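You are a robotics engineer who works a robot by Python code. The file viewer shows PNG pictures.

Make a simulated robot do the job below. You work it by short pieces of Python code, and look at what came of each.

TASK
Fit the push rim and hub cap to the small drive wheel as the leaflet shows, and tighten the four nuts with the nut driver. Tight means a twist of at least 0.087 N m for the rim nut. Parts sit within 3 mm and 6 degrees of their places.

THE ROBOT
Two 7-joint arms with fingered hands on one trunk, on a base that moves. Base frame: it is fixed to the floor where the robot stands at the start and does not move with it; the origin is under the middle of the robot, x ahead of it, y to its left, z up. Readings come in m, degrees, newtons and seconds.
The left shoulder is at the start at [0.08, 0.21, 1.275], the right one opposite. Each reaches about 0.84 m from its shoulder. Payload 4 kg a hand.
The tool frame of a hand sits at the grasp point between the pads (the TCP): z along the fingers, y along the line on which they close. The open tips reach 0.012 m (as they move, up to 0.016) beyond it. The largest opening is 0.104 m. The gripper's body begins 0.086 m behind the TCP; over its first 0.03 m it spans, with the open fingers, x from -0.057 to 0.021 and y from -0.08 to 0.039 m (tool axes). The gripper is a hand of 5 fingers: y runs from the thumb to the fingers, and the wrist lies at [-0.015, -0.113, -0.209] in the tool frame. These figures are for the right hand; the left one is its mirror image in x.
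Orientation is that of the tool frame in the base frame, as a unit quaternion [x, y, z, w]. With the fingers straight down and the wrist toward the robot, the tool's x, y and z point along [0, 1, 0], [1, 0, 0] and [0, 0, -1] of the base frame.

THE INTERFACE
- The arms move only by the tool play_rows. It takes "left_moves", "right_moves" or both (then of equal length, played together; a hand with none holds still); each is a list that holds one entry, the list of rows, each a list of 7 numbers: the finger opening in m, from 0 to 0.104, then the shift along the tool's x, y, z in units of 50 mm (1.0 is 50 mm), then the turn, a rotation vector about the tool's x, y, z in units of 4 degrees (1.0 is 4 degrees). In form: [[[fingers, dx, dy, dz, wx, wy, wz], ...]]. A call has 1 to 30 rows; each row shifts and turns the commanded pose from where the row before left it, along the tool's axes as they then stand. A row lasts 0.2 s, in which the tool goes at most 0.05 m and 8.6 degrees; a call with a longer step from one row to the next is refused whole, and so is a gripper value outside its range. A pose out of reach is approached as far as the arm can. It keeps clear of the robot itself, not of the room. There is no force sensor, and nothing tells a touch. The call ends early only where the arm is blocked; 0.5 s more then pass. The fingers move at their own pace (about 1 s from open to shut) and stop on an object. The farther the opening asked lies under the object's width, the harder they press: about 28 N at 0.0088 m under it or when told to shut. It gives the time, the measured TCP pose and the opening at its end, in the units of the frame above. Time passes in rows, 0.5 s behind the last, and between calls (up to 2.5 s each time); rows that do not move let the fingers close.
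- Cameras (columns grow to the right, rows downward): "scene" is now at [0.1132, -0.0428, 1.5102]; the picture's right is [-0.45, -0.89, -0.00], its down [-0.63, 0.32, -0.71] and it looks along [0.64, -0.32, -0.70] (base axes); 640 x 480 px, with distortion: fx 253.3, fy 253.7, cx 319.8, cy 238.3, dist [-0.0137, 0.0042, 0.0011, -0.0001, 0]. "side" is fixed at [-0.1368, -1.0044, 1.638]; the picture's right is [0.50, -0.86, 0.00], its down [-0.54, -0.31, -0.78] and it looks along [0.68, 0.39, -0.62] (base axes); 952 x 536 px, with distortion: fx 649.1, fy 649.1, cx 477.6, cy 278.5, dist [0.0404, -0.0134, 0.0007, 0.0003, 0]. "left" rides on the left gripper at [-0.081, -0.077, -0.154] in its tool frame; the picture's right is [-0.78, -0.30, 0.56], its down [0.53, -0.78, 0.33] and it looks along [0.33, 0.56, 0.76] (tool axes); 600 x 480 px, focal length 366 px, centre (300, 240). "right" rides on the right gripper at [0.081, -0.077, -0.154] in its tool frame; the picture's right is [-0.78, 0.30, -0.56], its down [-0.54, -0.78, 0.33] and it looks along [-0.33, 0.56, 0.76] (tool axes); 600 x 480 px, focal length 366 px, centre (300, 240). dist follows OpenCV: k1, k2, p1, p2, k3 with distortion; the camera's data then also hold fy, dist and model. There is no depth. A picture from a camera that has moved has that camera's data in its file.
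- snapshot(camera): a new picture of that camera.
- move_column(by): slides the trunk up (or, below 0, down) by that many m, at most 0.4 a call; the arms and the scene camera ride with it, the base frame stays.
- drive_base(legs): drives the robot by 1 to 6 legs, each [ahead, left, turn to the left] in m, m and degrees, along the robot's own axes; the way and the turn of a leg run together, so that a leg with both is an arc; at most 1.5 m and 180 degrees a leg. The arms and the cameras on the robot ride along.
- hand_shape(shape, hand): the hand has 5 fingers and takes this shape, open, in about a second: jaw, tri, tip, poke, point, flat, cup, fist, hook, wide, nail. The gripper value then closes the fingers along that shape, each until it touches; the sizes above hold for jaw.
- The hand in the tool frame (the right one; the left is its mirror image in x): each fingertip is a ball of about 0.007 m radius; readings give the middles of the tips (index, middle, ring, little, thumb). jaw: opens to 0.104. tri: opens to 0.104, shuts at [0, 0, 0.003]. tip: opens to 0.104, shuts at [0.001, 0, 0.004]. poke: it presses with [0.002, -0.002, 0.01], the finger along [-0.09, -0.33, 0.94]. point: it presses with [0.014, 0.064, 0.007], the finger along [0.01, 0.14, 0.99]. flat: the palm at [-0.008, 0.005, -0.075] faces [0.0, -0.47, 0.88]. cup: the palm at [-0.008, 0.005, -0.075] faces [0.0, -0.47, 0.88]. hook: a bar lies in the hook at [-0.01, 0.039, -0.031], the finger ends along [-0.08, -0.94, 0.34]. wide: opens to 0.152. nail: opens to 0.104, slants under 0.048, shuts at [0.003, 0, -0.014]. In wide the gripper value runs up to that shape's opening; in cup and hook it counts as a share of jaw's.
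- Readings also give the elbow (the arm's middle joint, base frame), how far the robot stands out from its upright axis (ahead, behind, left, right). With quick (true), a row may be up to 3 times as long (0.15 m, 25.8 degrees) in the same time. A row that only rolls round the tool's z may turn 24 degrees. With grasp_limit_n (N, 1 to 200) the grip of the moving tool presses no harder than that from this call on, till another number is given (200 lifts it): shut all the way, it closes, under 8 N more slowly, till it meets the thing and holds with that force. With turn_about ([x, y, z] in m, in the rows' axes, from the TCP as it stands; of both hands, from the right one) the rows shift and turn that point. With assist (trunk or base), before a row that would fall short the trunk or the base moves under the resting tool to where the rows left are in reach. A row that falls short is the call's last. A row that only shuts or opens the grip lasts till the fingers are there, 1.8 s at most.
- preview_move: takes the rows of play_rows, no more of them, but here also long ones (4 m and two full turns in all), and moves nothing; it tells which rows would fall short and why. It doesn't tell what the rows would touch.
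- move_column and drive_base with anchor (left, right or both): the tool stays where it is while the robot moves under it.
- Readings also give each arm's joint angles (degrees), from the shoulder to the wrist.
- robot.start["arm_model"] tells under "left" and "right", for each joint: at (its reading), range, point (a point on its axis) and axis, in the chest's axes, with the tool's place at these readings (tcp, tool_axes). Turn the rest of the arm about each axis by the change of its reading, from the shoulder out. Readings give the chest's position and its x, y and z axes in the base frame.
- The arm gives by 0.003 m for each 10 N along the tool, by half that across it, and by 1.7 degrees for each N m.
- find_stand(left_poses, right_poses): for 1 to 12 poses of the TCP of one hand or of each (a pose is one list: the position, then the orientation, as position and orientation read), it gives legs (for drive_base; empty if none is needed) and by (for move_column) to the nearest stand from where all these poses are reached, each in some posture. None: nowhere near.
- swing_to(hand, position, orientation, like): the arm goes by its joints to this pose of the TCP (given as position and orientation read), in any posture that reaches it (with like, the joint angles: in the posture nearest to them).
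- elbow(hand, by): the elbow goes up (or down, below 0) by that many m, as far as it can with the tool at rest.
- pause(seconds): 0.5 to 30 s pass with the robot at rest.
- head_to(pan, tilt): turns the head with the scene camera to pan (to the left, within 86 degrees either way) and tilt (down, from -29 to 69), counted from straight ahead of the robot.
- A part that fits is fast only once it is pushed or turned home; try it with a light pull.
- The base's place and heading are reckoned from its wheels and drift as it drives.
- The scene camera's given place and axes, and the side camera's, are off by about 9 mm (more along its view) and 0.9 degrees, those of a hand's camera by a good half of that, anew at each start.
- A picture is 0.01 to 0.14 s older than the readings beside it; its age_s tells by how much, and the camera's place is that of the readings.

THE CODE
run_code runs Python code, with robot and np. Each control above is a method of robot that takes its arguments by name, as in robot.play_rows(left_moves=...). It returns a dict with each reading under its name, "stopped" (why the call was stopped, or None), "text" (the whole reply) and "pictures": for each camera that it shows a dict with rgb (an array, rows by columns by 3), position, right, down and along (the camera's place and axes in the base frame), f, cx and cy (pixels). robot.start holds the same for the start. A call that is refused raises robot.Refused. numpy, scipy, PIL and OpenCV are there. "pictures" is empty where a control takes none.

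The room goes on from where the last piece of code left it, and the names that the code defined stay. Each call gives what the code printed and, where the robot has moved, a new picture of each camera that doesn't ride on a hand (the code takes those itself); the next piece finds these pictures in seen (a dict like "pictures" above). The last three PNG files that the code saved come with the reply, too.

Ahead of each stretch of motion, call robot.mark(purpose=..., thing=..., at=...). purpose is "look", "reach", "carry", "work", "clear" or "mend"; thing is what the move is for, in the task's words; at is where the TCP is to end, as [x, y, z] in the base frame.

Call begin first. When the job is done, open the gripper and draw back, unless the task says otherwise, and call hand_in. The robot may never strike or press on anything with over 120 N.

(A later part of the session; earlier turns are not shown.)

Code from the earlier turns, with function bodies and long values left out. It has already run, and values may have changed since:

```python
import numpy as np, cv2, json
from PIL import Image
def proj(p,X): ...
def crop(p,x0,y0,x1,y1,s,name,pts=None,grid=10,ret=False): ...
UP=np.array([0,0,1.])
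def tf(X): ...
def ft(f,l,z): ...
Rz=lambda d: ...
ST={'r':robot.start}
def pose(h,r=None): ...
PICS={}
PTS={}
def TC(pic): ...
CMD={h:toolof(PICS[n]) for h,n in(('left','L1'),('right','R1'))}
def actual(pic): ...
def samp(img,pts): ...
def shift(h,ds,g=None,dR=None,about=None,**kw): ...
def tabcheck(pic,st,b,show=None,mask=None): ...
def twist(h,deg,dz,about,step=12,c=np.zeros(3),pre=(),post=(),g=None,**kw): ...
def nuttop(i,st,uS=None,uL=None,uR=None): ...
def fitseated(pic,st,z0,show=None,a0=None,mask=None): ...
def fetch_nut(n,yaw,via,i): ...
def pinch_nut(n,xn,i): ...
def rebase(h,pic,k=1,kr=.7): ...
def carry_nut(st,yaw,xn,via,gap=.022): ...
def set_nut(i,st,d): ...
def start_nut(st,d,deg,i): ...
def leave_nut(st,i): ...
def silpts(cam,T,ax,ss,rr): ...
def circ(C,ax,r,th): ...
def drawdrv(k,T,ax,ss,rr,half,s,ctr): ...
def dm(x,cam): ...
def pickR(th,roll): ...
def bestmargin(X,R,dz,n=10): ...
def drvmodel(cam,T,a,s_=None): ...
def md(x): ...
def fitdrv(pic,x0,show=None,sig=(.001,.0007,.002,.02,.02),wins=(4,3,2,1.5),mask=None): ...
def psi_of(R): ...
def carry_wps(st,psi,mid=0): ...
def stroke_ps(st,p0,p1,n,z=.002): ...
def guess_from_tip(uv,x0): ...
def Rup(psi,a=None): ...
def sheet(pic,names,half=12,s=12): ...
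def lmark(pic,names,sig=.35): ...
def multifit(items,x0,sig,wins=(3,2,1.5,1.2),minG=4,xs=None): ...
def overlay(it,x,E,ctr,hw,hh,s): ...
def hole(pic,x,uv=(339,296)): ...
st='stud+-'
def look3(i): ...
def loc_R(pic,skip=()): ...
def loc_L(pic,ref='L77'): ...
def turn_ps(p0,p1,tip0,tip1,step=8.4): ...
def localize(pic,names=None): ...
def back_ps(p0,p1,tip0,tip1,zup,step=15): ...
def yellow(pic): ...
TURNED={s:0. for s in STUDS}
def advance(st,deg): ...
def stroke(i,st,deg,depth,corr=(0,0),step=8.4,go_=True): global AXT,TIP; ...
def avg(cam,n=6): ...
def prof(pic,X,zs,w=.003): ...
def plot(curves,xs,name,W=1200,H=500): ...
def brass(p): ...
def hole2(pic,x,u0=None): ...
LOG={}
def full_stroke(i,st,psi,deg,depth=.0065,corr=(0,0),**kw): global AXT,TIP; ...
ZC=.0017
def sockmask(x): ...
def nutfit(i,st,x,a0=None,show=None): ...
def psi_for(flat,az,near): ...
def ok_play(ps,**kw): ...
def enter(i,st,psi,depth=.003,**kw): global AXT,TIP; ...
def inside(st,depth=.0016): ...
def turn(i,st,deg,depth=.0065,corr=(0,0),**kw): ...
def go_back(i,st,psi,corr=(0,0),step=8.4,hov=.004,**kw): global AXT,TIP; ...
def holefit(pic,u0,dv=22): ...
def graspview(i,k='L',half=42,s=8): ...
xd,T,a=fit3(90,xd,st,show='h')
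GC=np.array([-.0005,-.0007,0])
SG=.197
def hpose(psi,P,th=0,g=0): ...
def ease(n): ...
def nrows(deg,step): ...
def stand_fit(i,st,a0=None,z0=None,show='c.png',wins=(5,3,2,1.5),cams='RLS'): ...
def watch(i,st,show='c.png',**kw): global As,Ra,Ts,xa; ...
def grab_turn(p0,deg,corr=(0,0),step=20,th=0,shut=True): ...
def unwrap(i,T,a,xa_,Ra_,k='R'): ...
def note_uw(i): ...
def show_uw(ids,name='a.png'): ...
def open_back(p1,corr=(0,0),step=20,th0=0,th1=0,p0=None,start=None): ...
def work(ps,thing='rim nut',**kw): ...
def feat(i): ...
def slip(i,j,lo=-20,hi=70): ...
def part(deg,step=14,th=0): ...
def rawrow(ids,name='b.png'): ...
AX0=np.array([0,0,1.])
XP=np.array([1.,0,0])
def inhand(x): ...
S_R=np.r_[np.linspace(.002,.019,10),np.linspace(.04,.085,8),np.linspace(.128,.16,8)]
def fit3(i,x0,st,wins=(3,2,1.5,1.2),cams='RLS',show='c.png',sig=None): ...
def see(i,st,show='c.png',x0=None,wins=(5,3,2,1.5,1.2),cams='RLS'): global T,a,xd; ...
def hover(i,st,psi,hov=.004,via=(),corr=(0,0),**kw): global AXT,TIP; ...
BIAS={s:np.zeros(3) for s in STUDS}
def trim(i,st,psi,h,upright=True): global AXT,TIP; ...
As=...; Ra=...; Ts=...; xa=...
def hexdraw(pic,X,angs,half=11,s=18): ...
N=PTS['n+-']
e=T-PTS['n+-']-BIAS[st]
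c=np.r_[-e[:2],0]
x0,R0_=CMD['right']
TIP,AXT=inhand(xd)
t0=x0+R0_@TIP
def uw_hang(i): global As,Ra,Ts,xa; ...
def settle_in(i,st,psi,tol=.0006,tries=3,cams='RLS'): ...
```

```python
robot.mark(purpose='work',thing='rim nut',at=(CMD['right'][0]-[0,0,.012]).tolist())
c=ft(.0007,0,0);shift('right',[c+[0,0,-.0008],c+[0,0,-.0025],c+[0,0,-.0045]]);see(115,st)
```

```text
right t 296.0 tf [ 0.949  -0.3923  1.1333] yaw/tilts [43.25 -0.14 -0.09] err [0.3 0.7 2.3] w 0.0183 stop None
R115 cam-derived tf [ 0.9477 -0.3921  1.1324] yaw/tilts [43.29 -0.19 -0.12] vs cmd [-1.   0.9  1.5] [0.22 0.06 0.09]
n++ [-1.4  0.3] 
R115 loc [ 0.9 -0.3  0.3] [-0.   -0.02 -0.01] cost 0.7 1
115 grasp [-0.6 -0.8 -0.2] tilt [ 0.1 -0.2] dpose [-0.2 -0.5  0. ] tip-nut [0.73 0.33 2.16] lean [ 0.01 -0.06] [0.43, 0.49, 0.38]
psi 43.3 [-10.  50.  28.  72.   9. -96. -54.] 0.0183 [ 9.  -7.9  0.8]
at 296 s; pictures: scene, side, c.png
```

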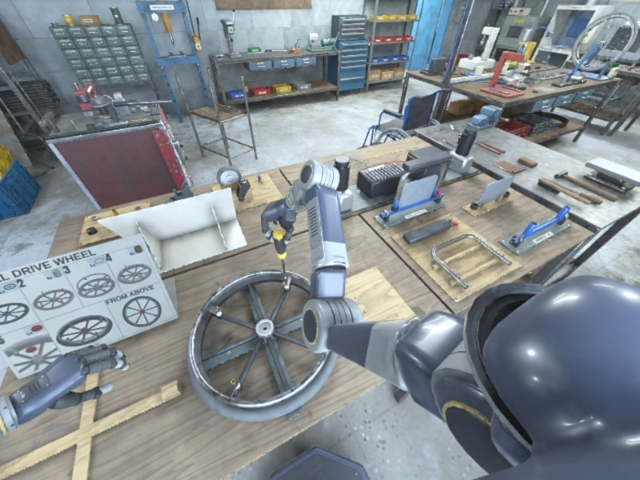

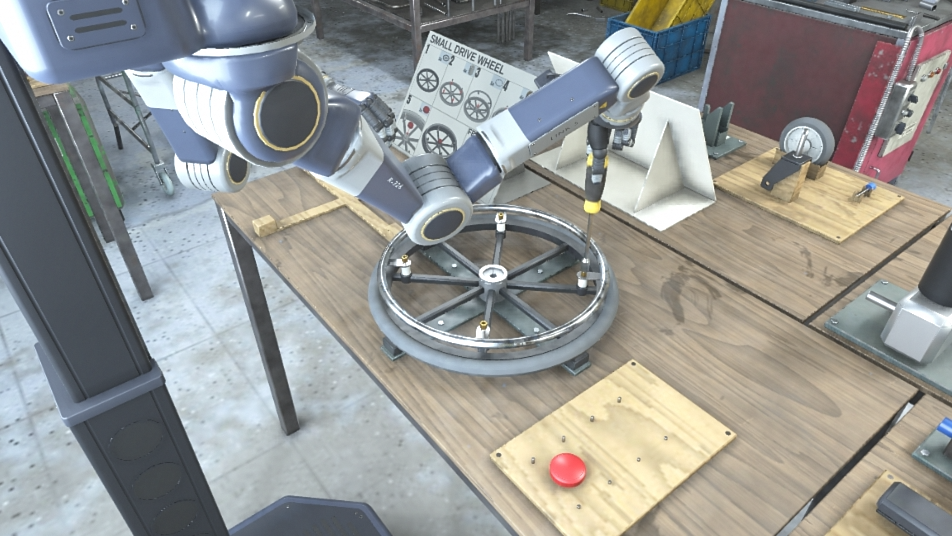

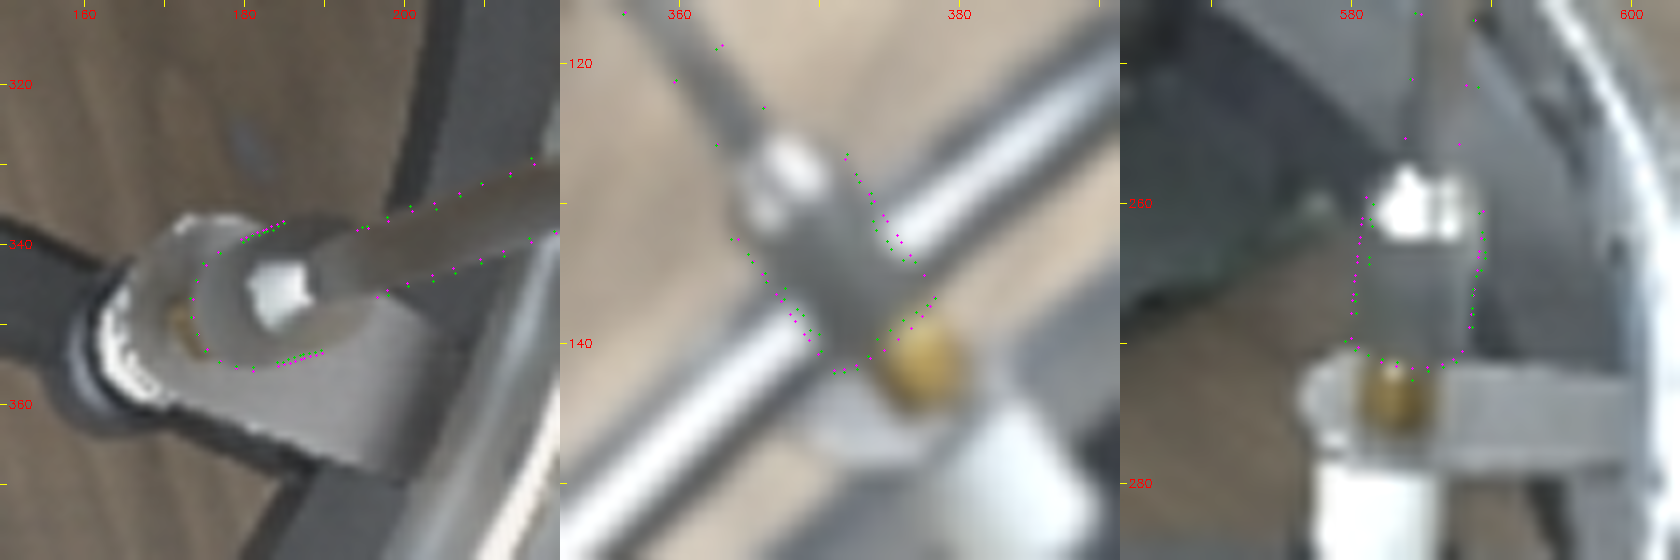

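```python
TIP,AXT=inhand(xd);x0,R0_=CMD['right'];t0=x0+R0_@TIP+ft(-.0005,0,-.0003)
ok_play([(t0-Rz(d_)@R0_@TIP,Rz(d_)@R0_,0) for d_ in(6,12,12,6,0,-6,-12,-17)]);see(116,st);uw_hang(116);show_uw([111,116])
```

```text
right t 298.0 tf [ 0.9489 -0.3919  1.133 ] yaw/tilts [26.34 -0.36 -0.6 ] err [0.3 1.1 2.3] w 0.0182 stop None
R116 cam-derived tf [ 0.9486 -0.3922  1.1335] yaw/tilts [26.5  -0.28 -0.62] vs cmd [-0.1  0.8  2.8] [-0.18 -0.31  0.3 ]
n++ [ 0.2 -0.3] 
R116 loc [-0.2 -0.1 -0.1] [-0.    0.01  0.  ] cost 0.0 1
116 grasp [-0.6 -1.2  0.2] tilt [ 0.3  -0.41] dpose [-0.4 -0.3 -0.1] tip-nut [ 0.05 -0.46  2.12] lean [-0.14  0.13] [0.47, 0.45, 0.43]
psi 26.5 [-14.  45.  28.  79.   2. -90. -38.] 0.0182 [  9.  -10.1   1.1]
at 298 s; pictures: scene, side, c.png, a.png
```

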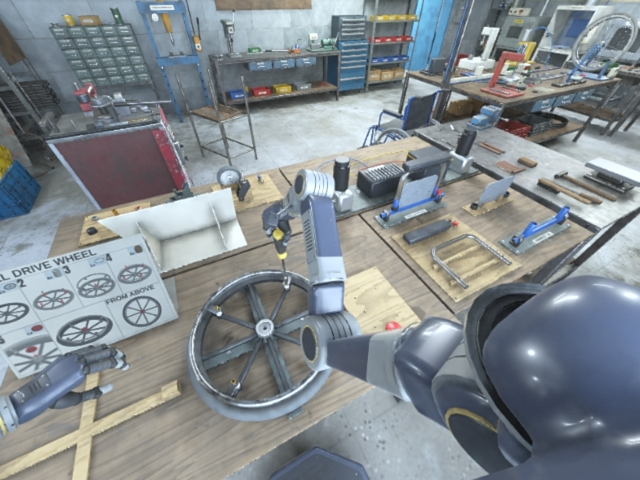

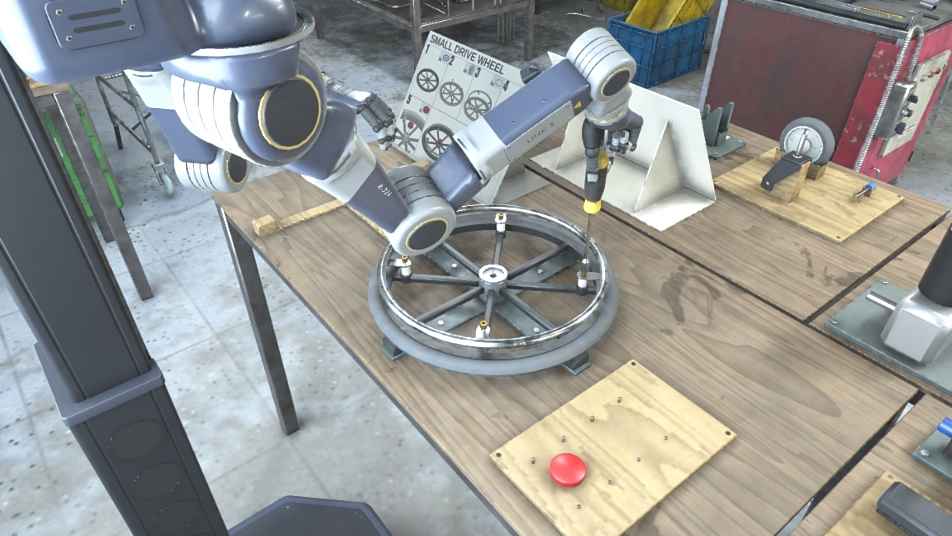

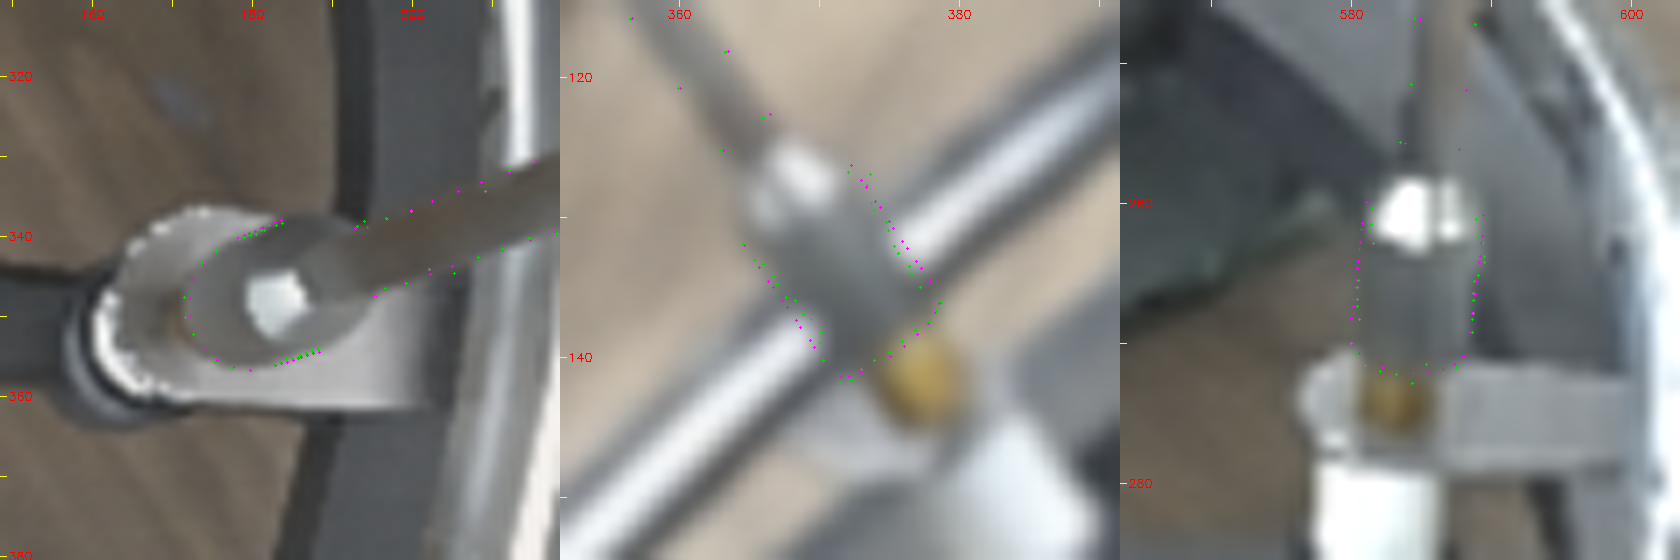

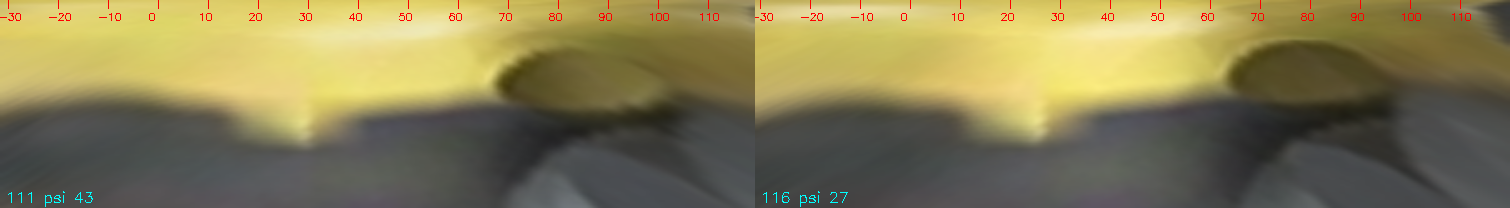

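```python
def xprof(pic,X,z0,z1,os_):
    c=TC(pic);v=c['position']-X;v[2]=0;v/=np.linalg.norm(v);b=np.cross(UP,v);g=c['rgb'].astype(np.float32)
    P=np.array([[X*[1,1,0]+[0,0,z]+b*o for z in np.linspace(z0,z1,9)] for o in os_]);return samp(g,proj(c,P.reshape(-1,3)).reshape(len(os_),9,2)).mean(1).mean(-1),tf(b)
os_=np.arange(-.013,.0131,.0002);N=PTS['n+-']
print('S across',xprof('S116',N,.94,.95,os_)[1],'L across',xprof('L116',N,.94,.95,os_)[1])
plot([(f'S{i}',xprof(f'S{i}',N,.937,.947,os_)[0]) for i in(79,83,88,91,109,114,115,116)],os_*1e3,'a.png')
plot([(f'L{i}',xprof(f'L{i}',N,.947,.953,os_)[0]) for i in(79,83,88,91,109,114,115,116)],os_*1e3,'b.png')
```

```text
S across [ 0.6382 -0.7699  0.    ] L across [-0.8795 -0.4759  0.    ]
at 298 s; pictures: a.png, b.png
```

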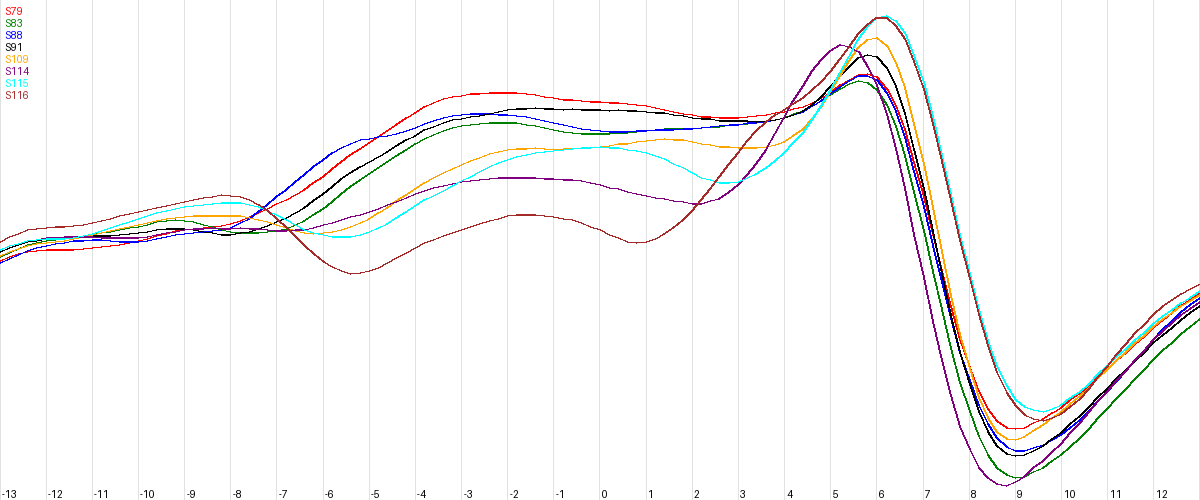

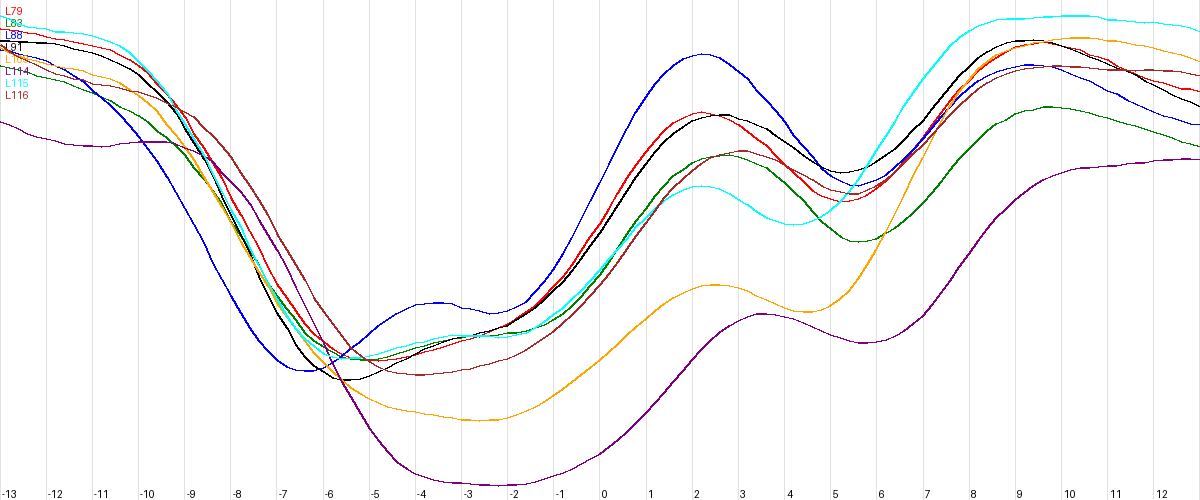

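```python
TIP,AXT=inhand(xd);x0,R0_=CMD['right'];t0=x0+R0_@TIP;c=ft(0,.00075,0)
robot.mark(purpose='mend',thing='nut driver',at=x0.tolist())
ok_play([(x0+[0,0,.0036],R0_,0)]+[(t0+c*k+[0,0,.0038]-Rz(21*k)@R0_@TIP,Rz(21*k)@R0_,0) for k in(.35,.7,1)]);see(117,st);uw_hang(117);show_uw([116,117])
plot([(f'S{i}',xprof(f'S{i}',N,.937,.947,os_)[0]) for i in(79,83,88,91,117)]+[(f'L{i}',xprof(f'L{i}',N,.947,.953,os_)[0]) for i in(79,83,91,117)],os_*1e3,'b.png')
```

```text
right t 299.2 tf [ 0.9493 -0.3931  1.1365] yaw/tilts [47.16 -0.07 -0.34] err [ 1.2 -1.3  2. ] w 0.0176 stop None
R117 cam-derived tf [ 0.9481 -0.3923  1.135 ] yaw/tilts [47.25  0.04 -0.41] vs cmd [ 0.1 -0.5  0.5] [-0.16  0.02  0.05]
n++ [-0.6  0.5] 
R117 loc [0.5 0.1 0.3] [ 0.   -0.01 -0.  ] cost 0.2 1
117 grasp [-0.8 -1.4  0.1] tilt [ 0.93 -0.25] dpose [-0.4 -0.8 -0.1] tip-nut [-1.46  0.32  4.22] lean [ 0.48 -0.27] [0.45, 0.49, 0.45]
psi 47.2 [ -9.  51.  28.  70.  11. -98. -58.] 0.0176 [  9.  -10.1   0.2]
at 299 s; pictures: scene, side, c.png, a.png, b.png
```

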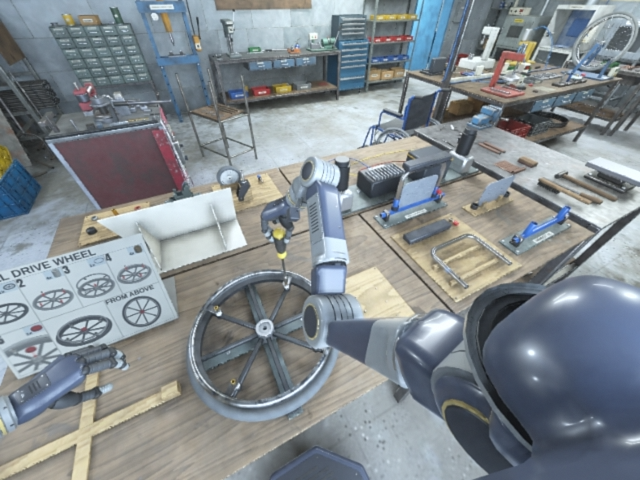

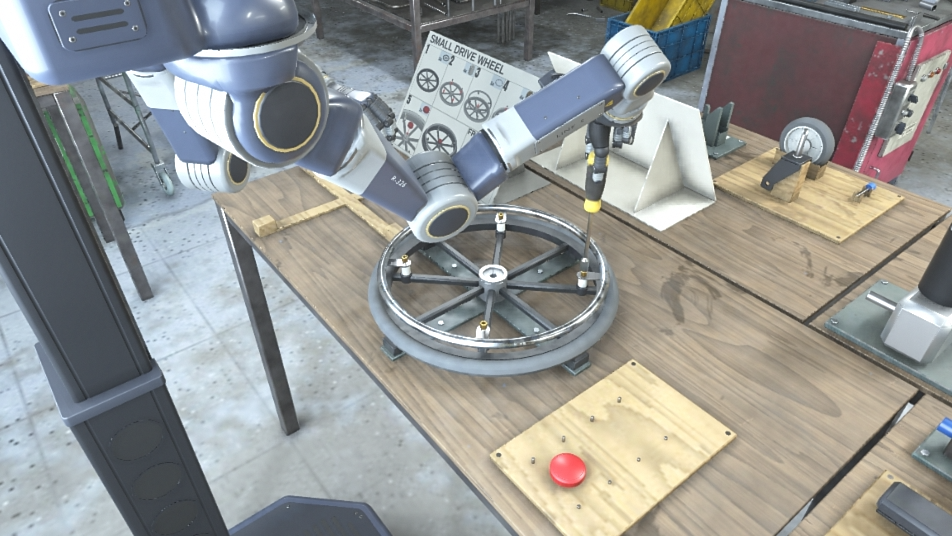

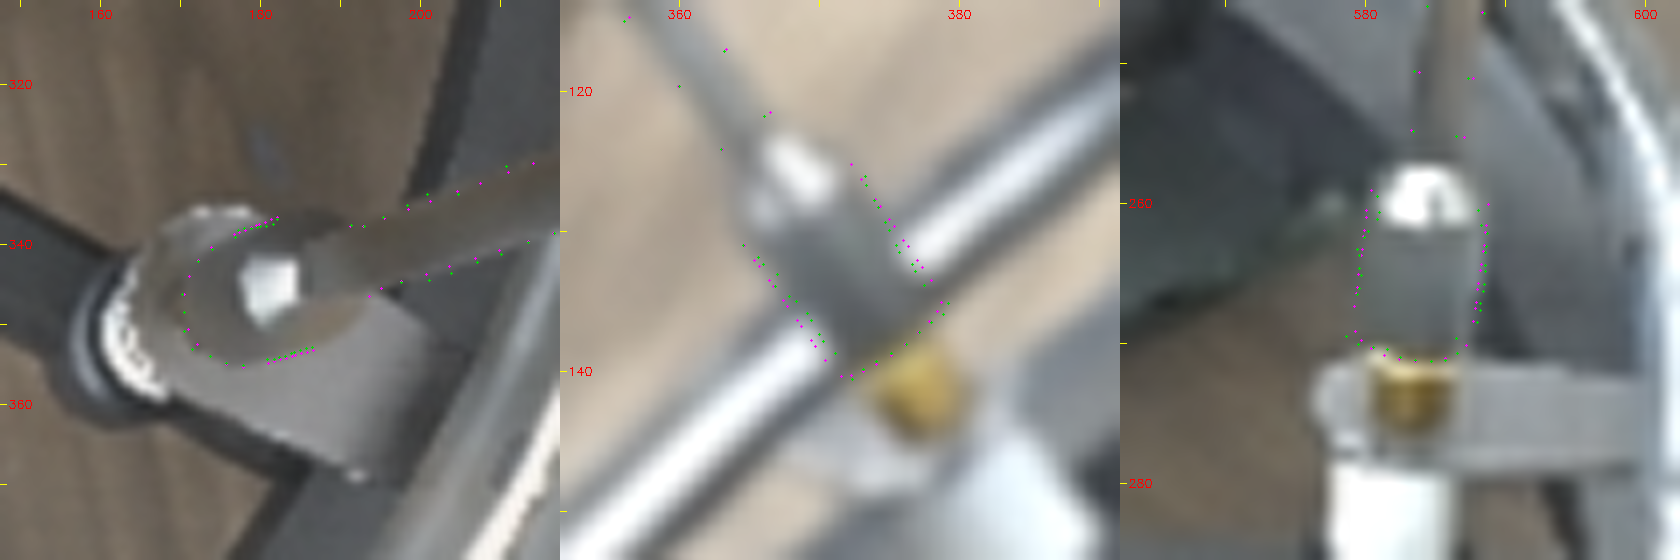

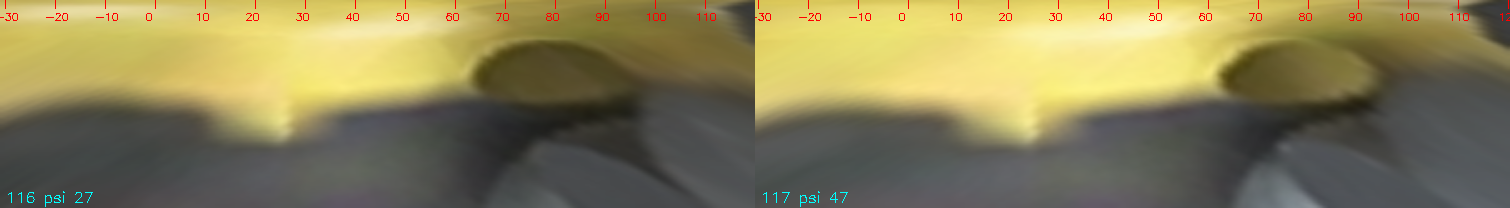

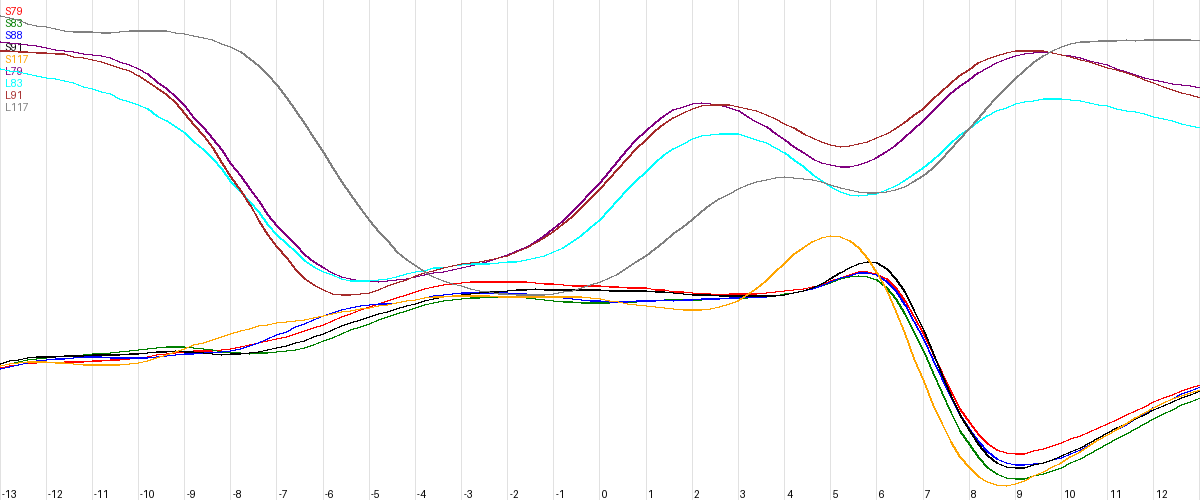

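```python
x0,R0_=CMD['right'];TIP,AXT=inhand(xd);t0=x0+R0_@TIP;c=ft(.0014,.0001,0);R1=Rz(4)@R0_
ok_play([(t0+c+[0,0,z]-R1@TIP,R1,0) for z in(-.0008,-.0016,-.0026,-.0036,-.0048)]);see(118,st)
```

```text
right t 300.4 tf [ 0.95   -0.3905  1.1336] yaw/tilts [51.58 -0.32 -0.53] err [0.6 1.  3.9] w 0.0175 stop None
R118 cam-derived tf [ 0.9493 -0.3918  1.1329] yaw/tilts [51.56 -0.26 -0.45] vs cmd [-0.1 -0.2  3.2] [ 0.05 -0.21  0.36]
n++ [-0.1  0.4] hub [0.2 0. ] 
R118 loc [-0.1  0.   0.4] [ 0. -0.  0.] cost 0.2 2
118 grasp [-0.8 -0.9  0.3] tilt [ 0.8  -0.68] dpose [-0.4 -0.5 -0.2] tip-nut [-0.6   0.61  1.87] lean [ 0.54 -0.08] [0.5, 0.5, 0.45]
psi 51.6 [ -8.  52.  27.  67.  12. -98. -62.] 0.0175 [  9.8 -10.1  -1.1]
at 300 s; pictures: scene, side, c.png
```

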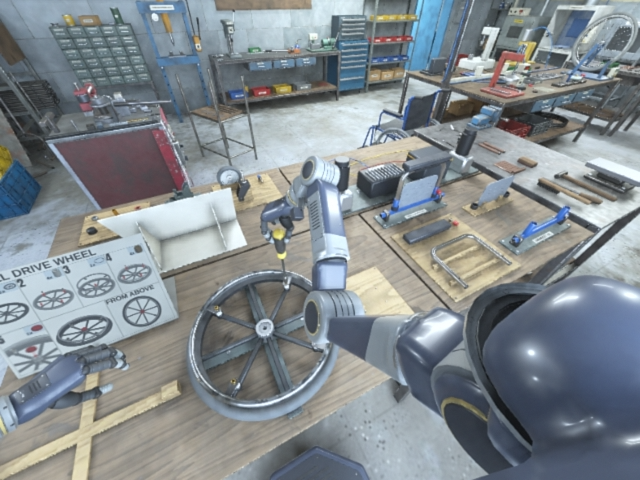

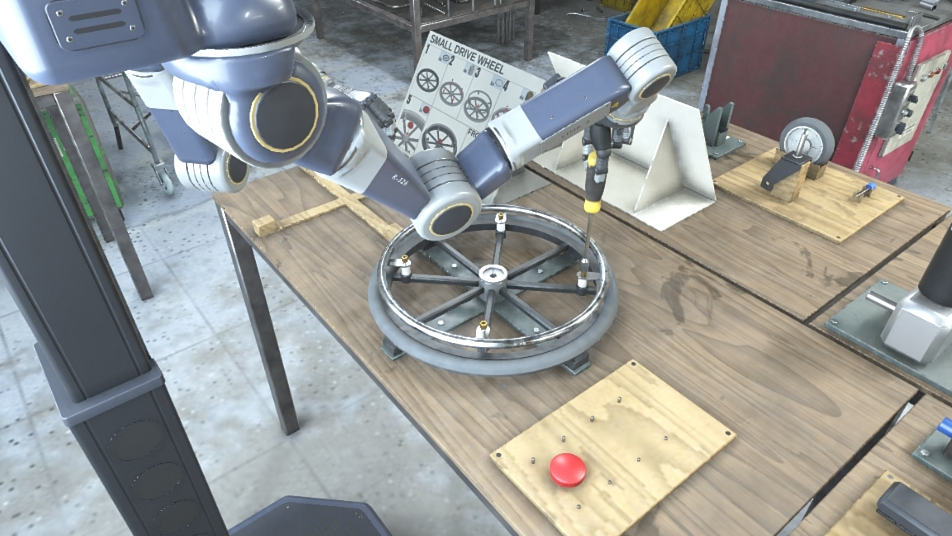

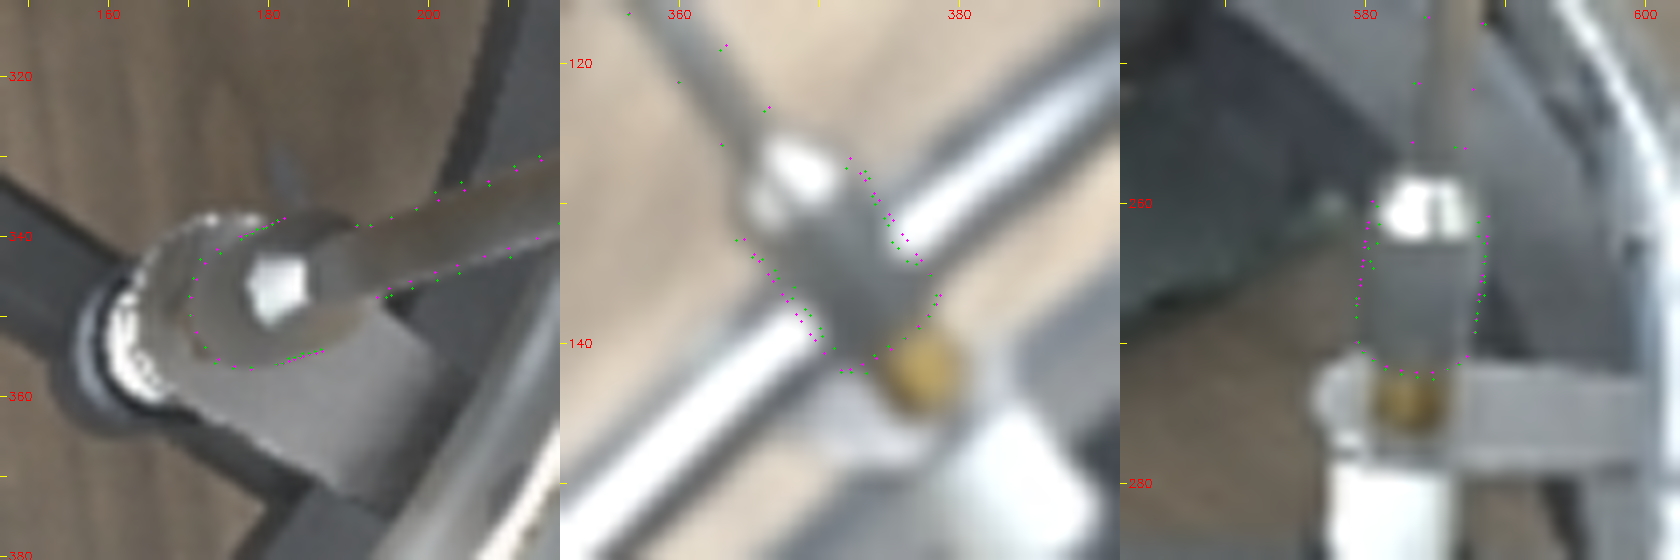

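```python
TIP,AXT=inhand(xd);x0,R0_=CMD['right'];t0=x0+R0_@TIP
ok_play([(t0+ft(-.002,0,0)*min(1,-d_/20)-Rz(d_)@R0_@TIP,Rz(d_)@R0_,0) for d_ in np.arange(-6,-67,-6)]);see(119,st);uw_hang(119);show_uw([117,119])
```

```text
right t 303.0 tf [ 0.9478 -0.3923  1.1315] yaw/tilts [-13.96  -0.39  -0.27] err [0.5 2.2 1.8] w 0.0182 stop None
R119 cam-derived tf [ 0.9476 -0.3929  1.1335] yaw/tilts [-13.95  -0.4   -0.22] vs cmd [0.4 1.6 3.8] [ 0.02 -0.33  0.85]

119 grasp [-1.4 -0.9  1.2] tilt [ 0.17 -0.17] dpose [-0.2  0.4 -1. ] tip-nut [-0.43  0.25  0.44] lean [-0.3  -0.03] [0.44, 0.46, 0.44]
psi -14.0 [-26.  43.  29.  84. -26. -83.   5.] 0.0182 [ 8.9 -9.  -1.7]
at 303 s; pictures: scene, side, c.png, a.png
```

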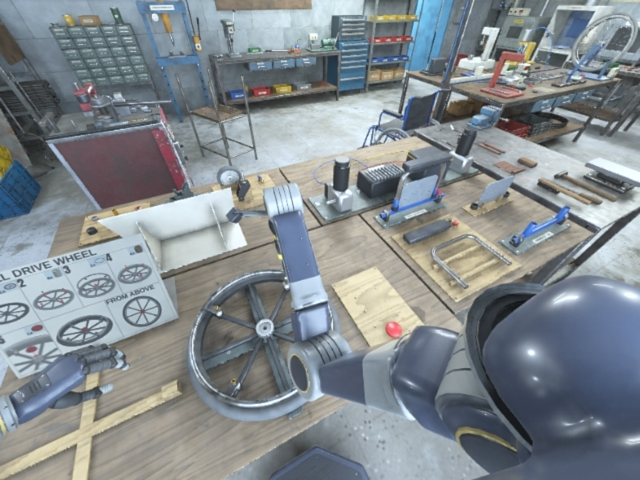

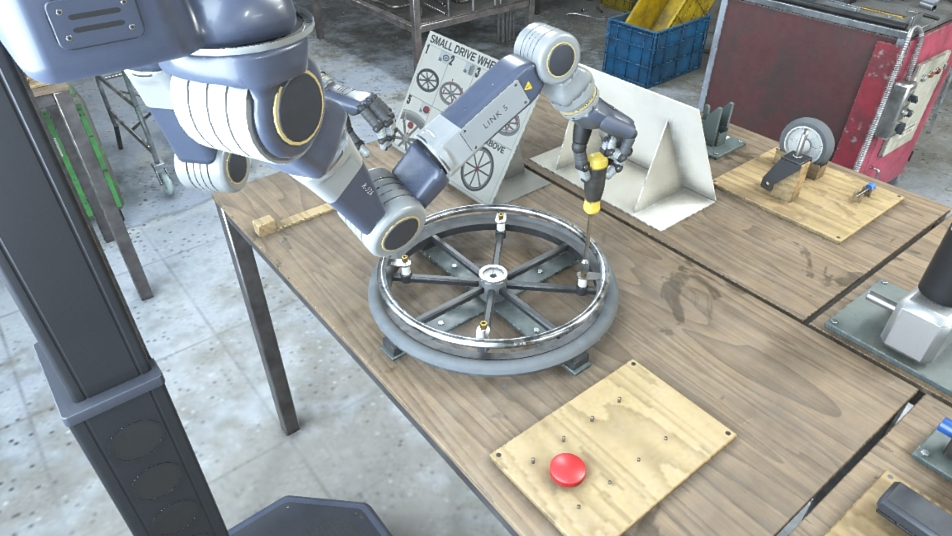

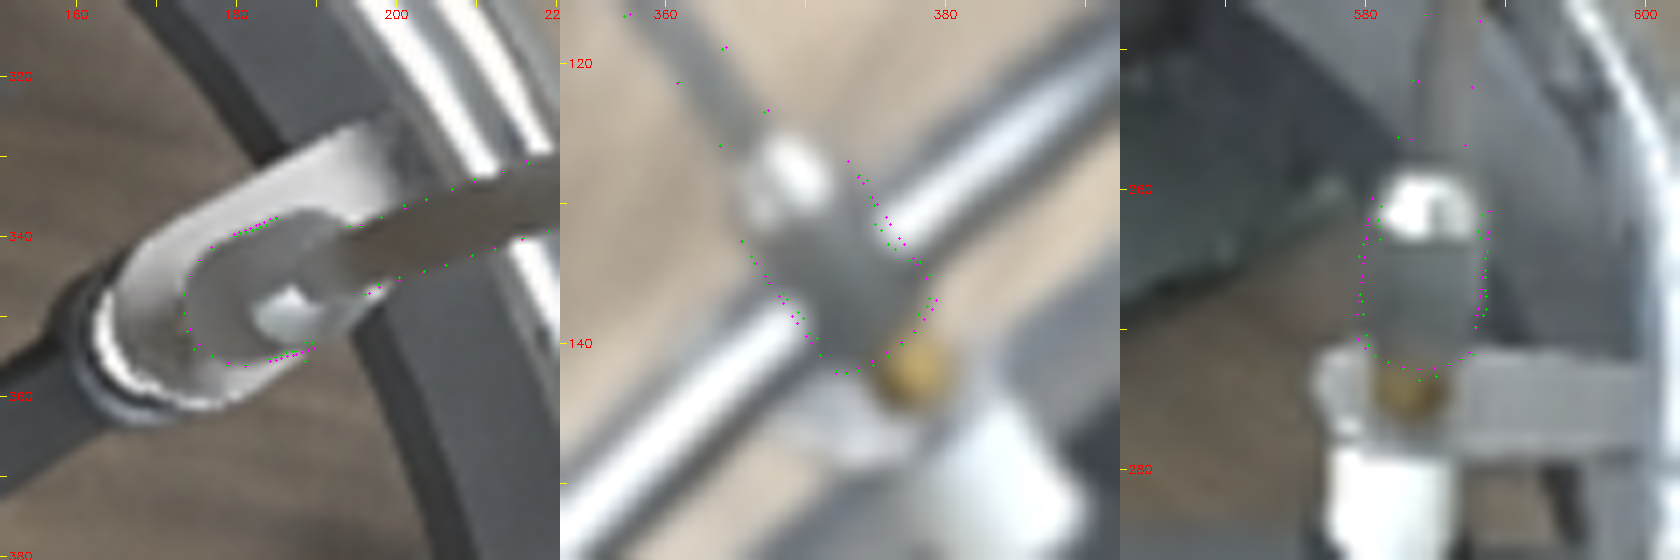

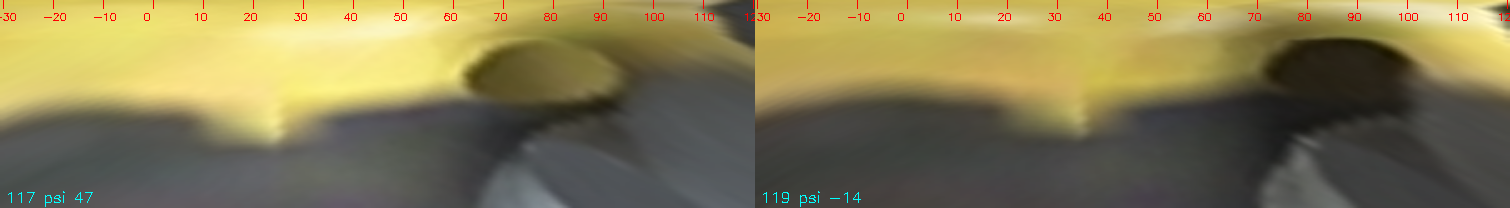

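```python
print(ST['r']['text'])
print('AX0',AX0,'XP',XP,'SG',SG,'S_R',S_R,'GC',GC,'ZC',ZC,'BIAS',BIAS,'TURNED',TURNED)
print('CMD',tf(CMD['right'][0]),psi_of(CMD['right'][1]),'pose',tf(pose('right')[0]),psi_of(pose('right')[1]))
print(xd,tf(T),a)
```

```text
t: 303.0
left_position: [0.7645, -0.2362, 1.0493]
left_orientation: [0.966, 0.057, 0.014, 0.252]
left_width: 0.0351
left_shape: jaw
left_fingertips: [[-0.0062, 0.0255, 0.0035], [0.0109, 0.024, 0.0036], [0.0268, 0.0245, -0.0004], [0.0426, 0.0282, -0.0119], [0.0001, -0.025, 0.0032]]
left_joint angles: [36.6, 21.2, 3.0, 76.3, 66.2, -104.1, -88.0]
left_elbow: [0.4755, -0.1348, 1.1177]
right_position: [0.7504, -0.6994, 1.1315]
right_orientation: [0.885, 0.466, 0.001, 0.004]
right_width: 0.0182
right_shape: tri
right_fingertips: [[0.0089, 0.0148, 0.0038], [-0.009, 0.0159, 0.0037], [-0.0256, -0.0043, -0.0659], [-0.0367, -0.0068, -0.0712], [-0.0017, -0.0224, 0.0026]]
right_joint angles: [-26.0, 42.7, 29.0, 83.7, -25.9, -83.1, 5.0]
right_elbow: [0.4283, -0.5207, 1.1737]
right joints allow a turn about the tool's z of: [110.0, -130.0]
trunk travel left (down, up): [-0.78, 0.06]
robot x, y, heading: [0.2396, -0.3272, -20.7]
stands out: [0.663, 0.27, 0.509, 0.295]
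chest position: [0.2423, -0.323, 1.4049]
chest axes: [[0.9359, -0.3524, -0.0022], [0.3524, 0.9359, -0.001], [0.0024, 0.0002, 1.0]]
head pan, tilt: [-26.5, 44.7]
AX0 [0. 0. 1.] XP [1. 0. 0.] SG 0.197 S_R [0.002  0.0039 0.0058 0.0077 0.0096 0.0114 0.0133 0.0152 0.0171 0.019  0.04   0.0464 0.0529 0.0593 0.0657 0.0721 0.0786 0.085  0.128  0.1326 0.1371
 0.1417 0.1463 0.1509 0.1554 0.16  ] GC [-0.0005 -0.0007  0.    ] ZC 0.0017 BIAS {'stud++': array([0., 0., 0.]), 'stud+-': array([0.0002, 0.0003, 0.    ]), 'stud--': array([0., 0., 0.]), 'stud-+': array([0., 0., 0.])} TURNED {'stud++': 0.0, 'stud+-': 1596.0, 'stud--': 0.0, 'stud-+': 0.0}
CMD [ 0.9473 -0.3945  1.1297] -14.800000000000002 pose [ 0.9478 -0.3923  1.1315] -13.961125541325995
[-0.0014 -0.0009  0.0012  0.0029 -0.003 ] [ 0.9472 -0.3935  0.9344] [-0.0051  0.0013  1.    ]
at 303 s; pictures: none, as the robot has not moved
```

```python
Image.fromarray(np.hstack([PICS['R119']['rgb'],PICS['L119']['rgb']])).save('a.png')
Image.fromarray(PICS['S119']['rgb']).save('b.png')
```

```text
at 303 s; pictures: a.png, b.png
```

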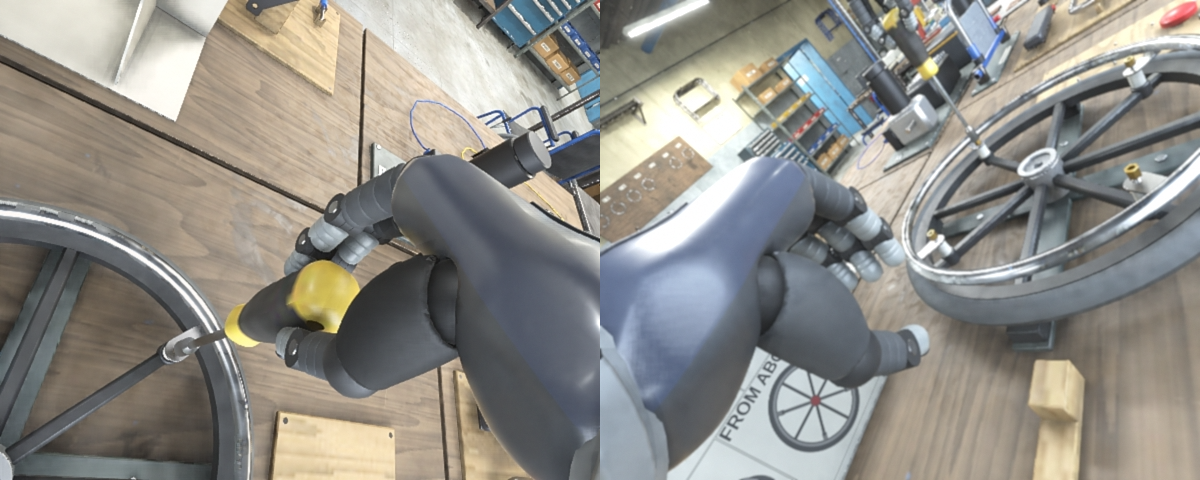

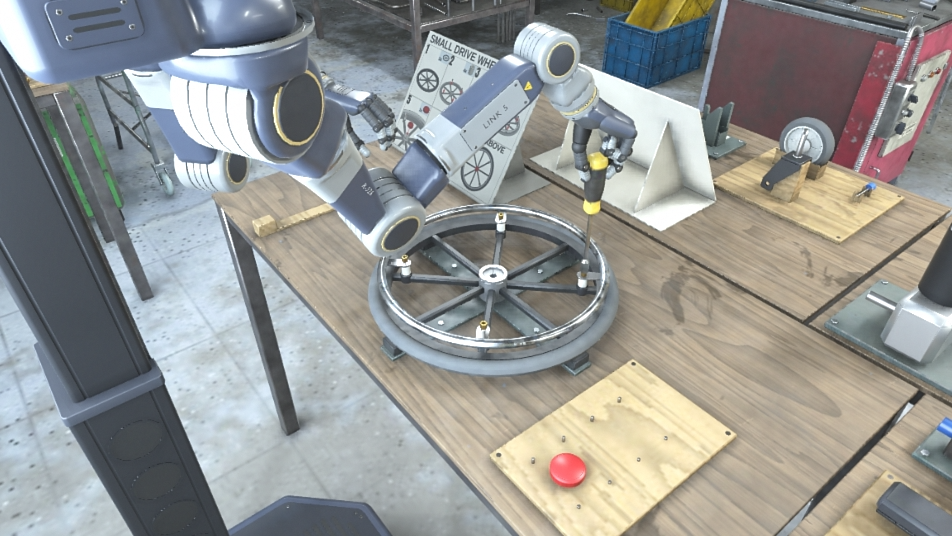

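```python
st='stud+-'
x0,R0_=CMD['right']
robot.mark(purpose='work',thing='rim nut',at=(x0+[0,0,-.0035]).tolist())
ps=[(x0+[0,0,-.001],Rz(4)@R0_,0),(x0+[0,0,-.0025],Rz(7.5)@R0_,0),(x0+[0,0,-.0035],Rz(8)@R0_,0)]
ok_play(ps)
see(120,st)
rawrow([118,119,120])
```

```text
right t 303.8 tf [ 0.9485 -0.3926  1.1311] yaw/tilts [-6.57 -0.3  -0.2 ] err [1.2 1.9 4.9] w 0.0183 stop None
R120 cam-derived tf [ 0.9487 -0.3932  1.1307] yaw/tilts [-6.65 -0.46 -0.12] vs cmd [1.4 1.3 4.5] [ 0.15 -0.4   0.16]

120 grasp [-0.  -0.7  0.3] tilt [-0.17 -0.37] dpose [-1.2  0.2  0.8] tip-nut [-0.54  0.36  0.25] lean [-0.09  0.14] [0.44, 0.48, 0.43]
psi -6.6 [-24.  43.  29.  84. -20. -83.  -3.] 0.0183 [ 9.6 -9.   1.6]
at 304 s; pictures: scene, side, c.png, b.png
```

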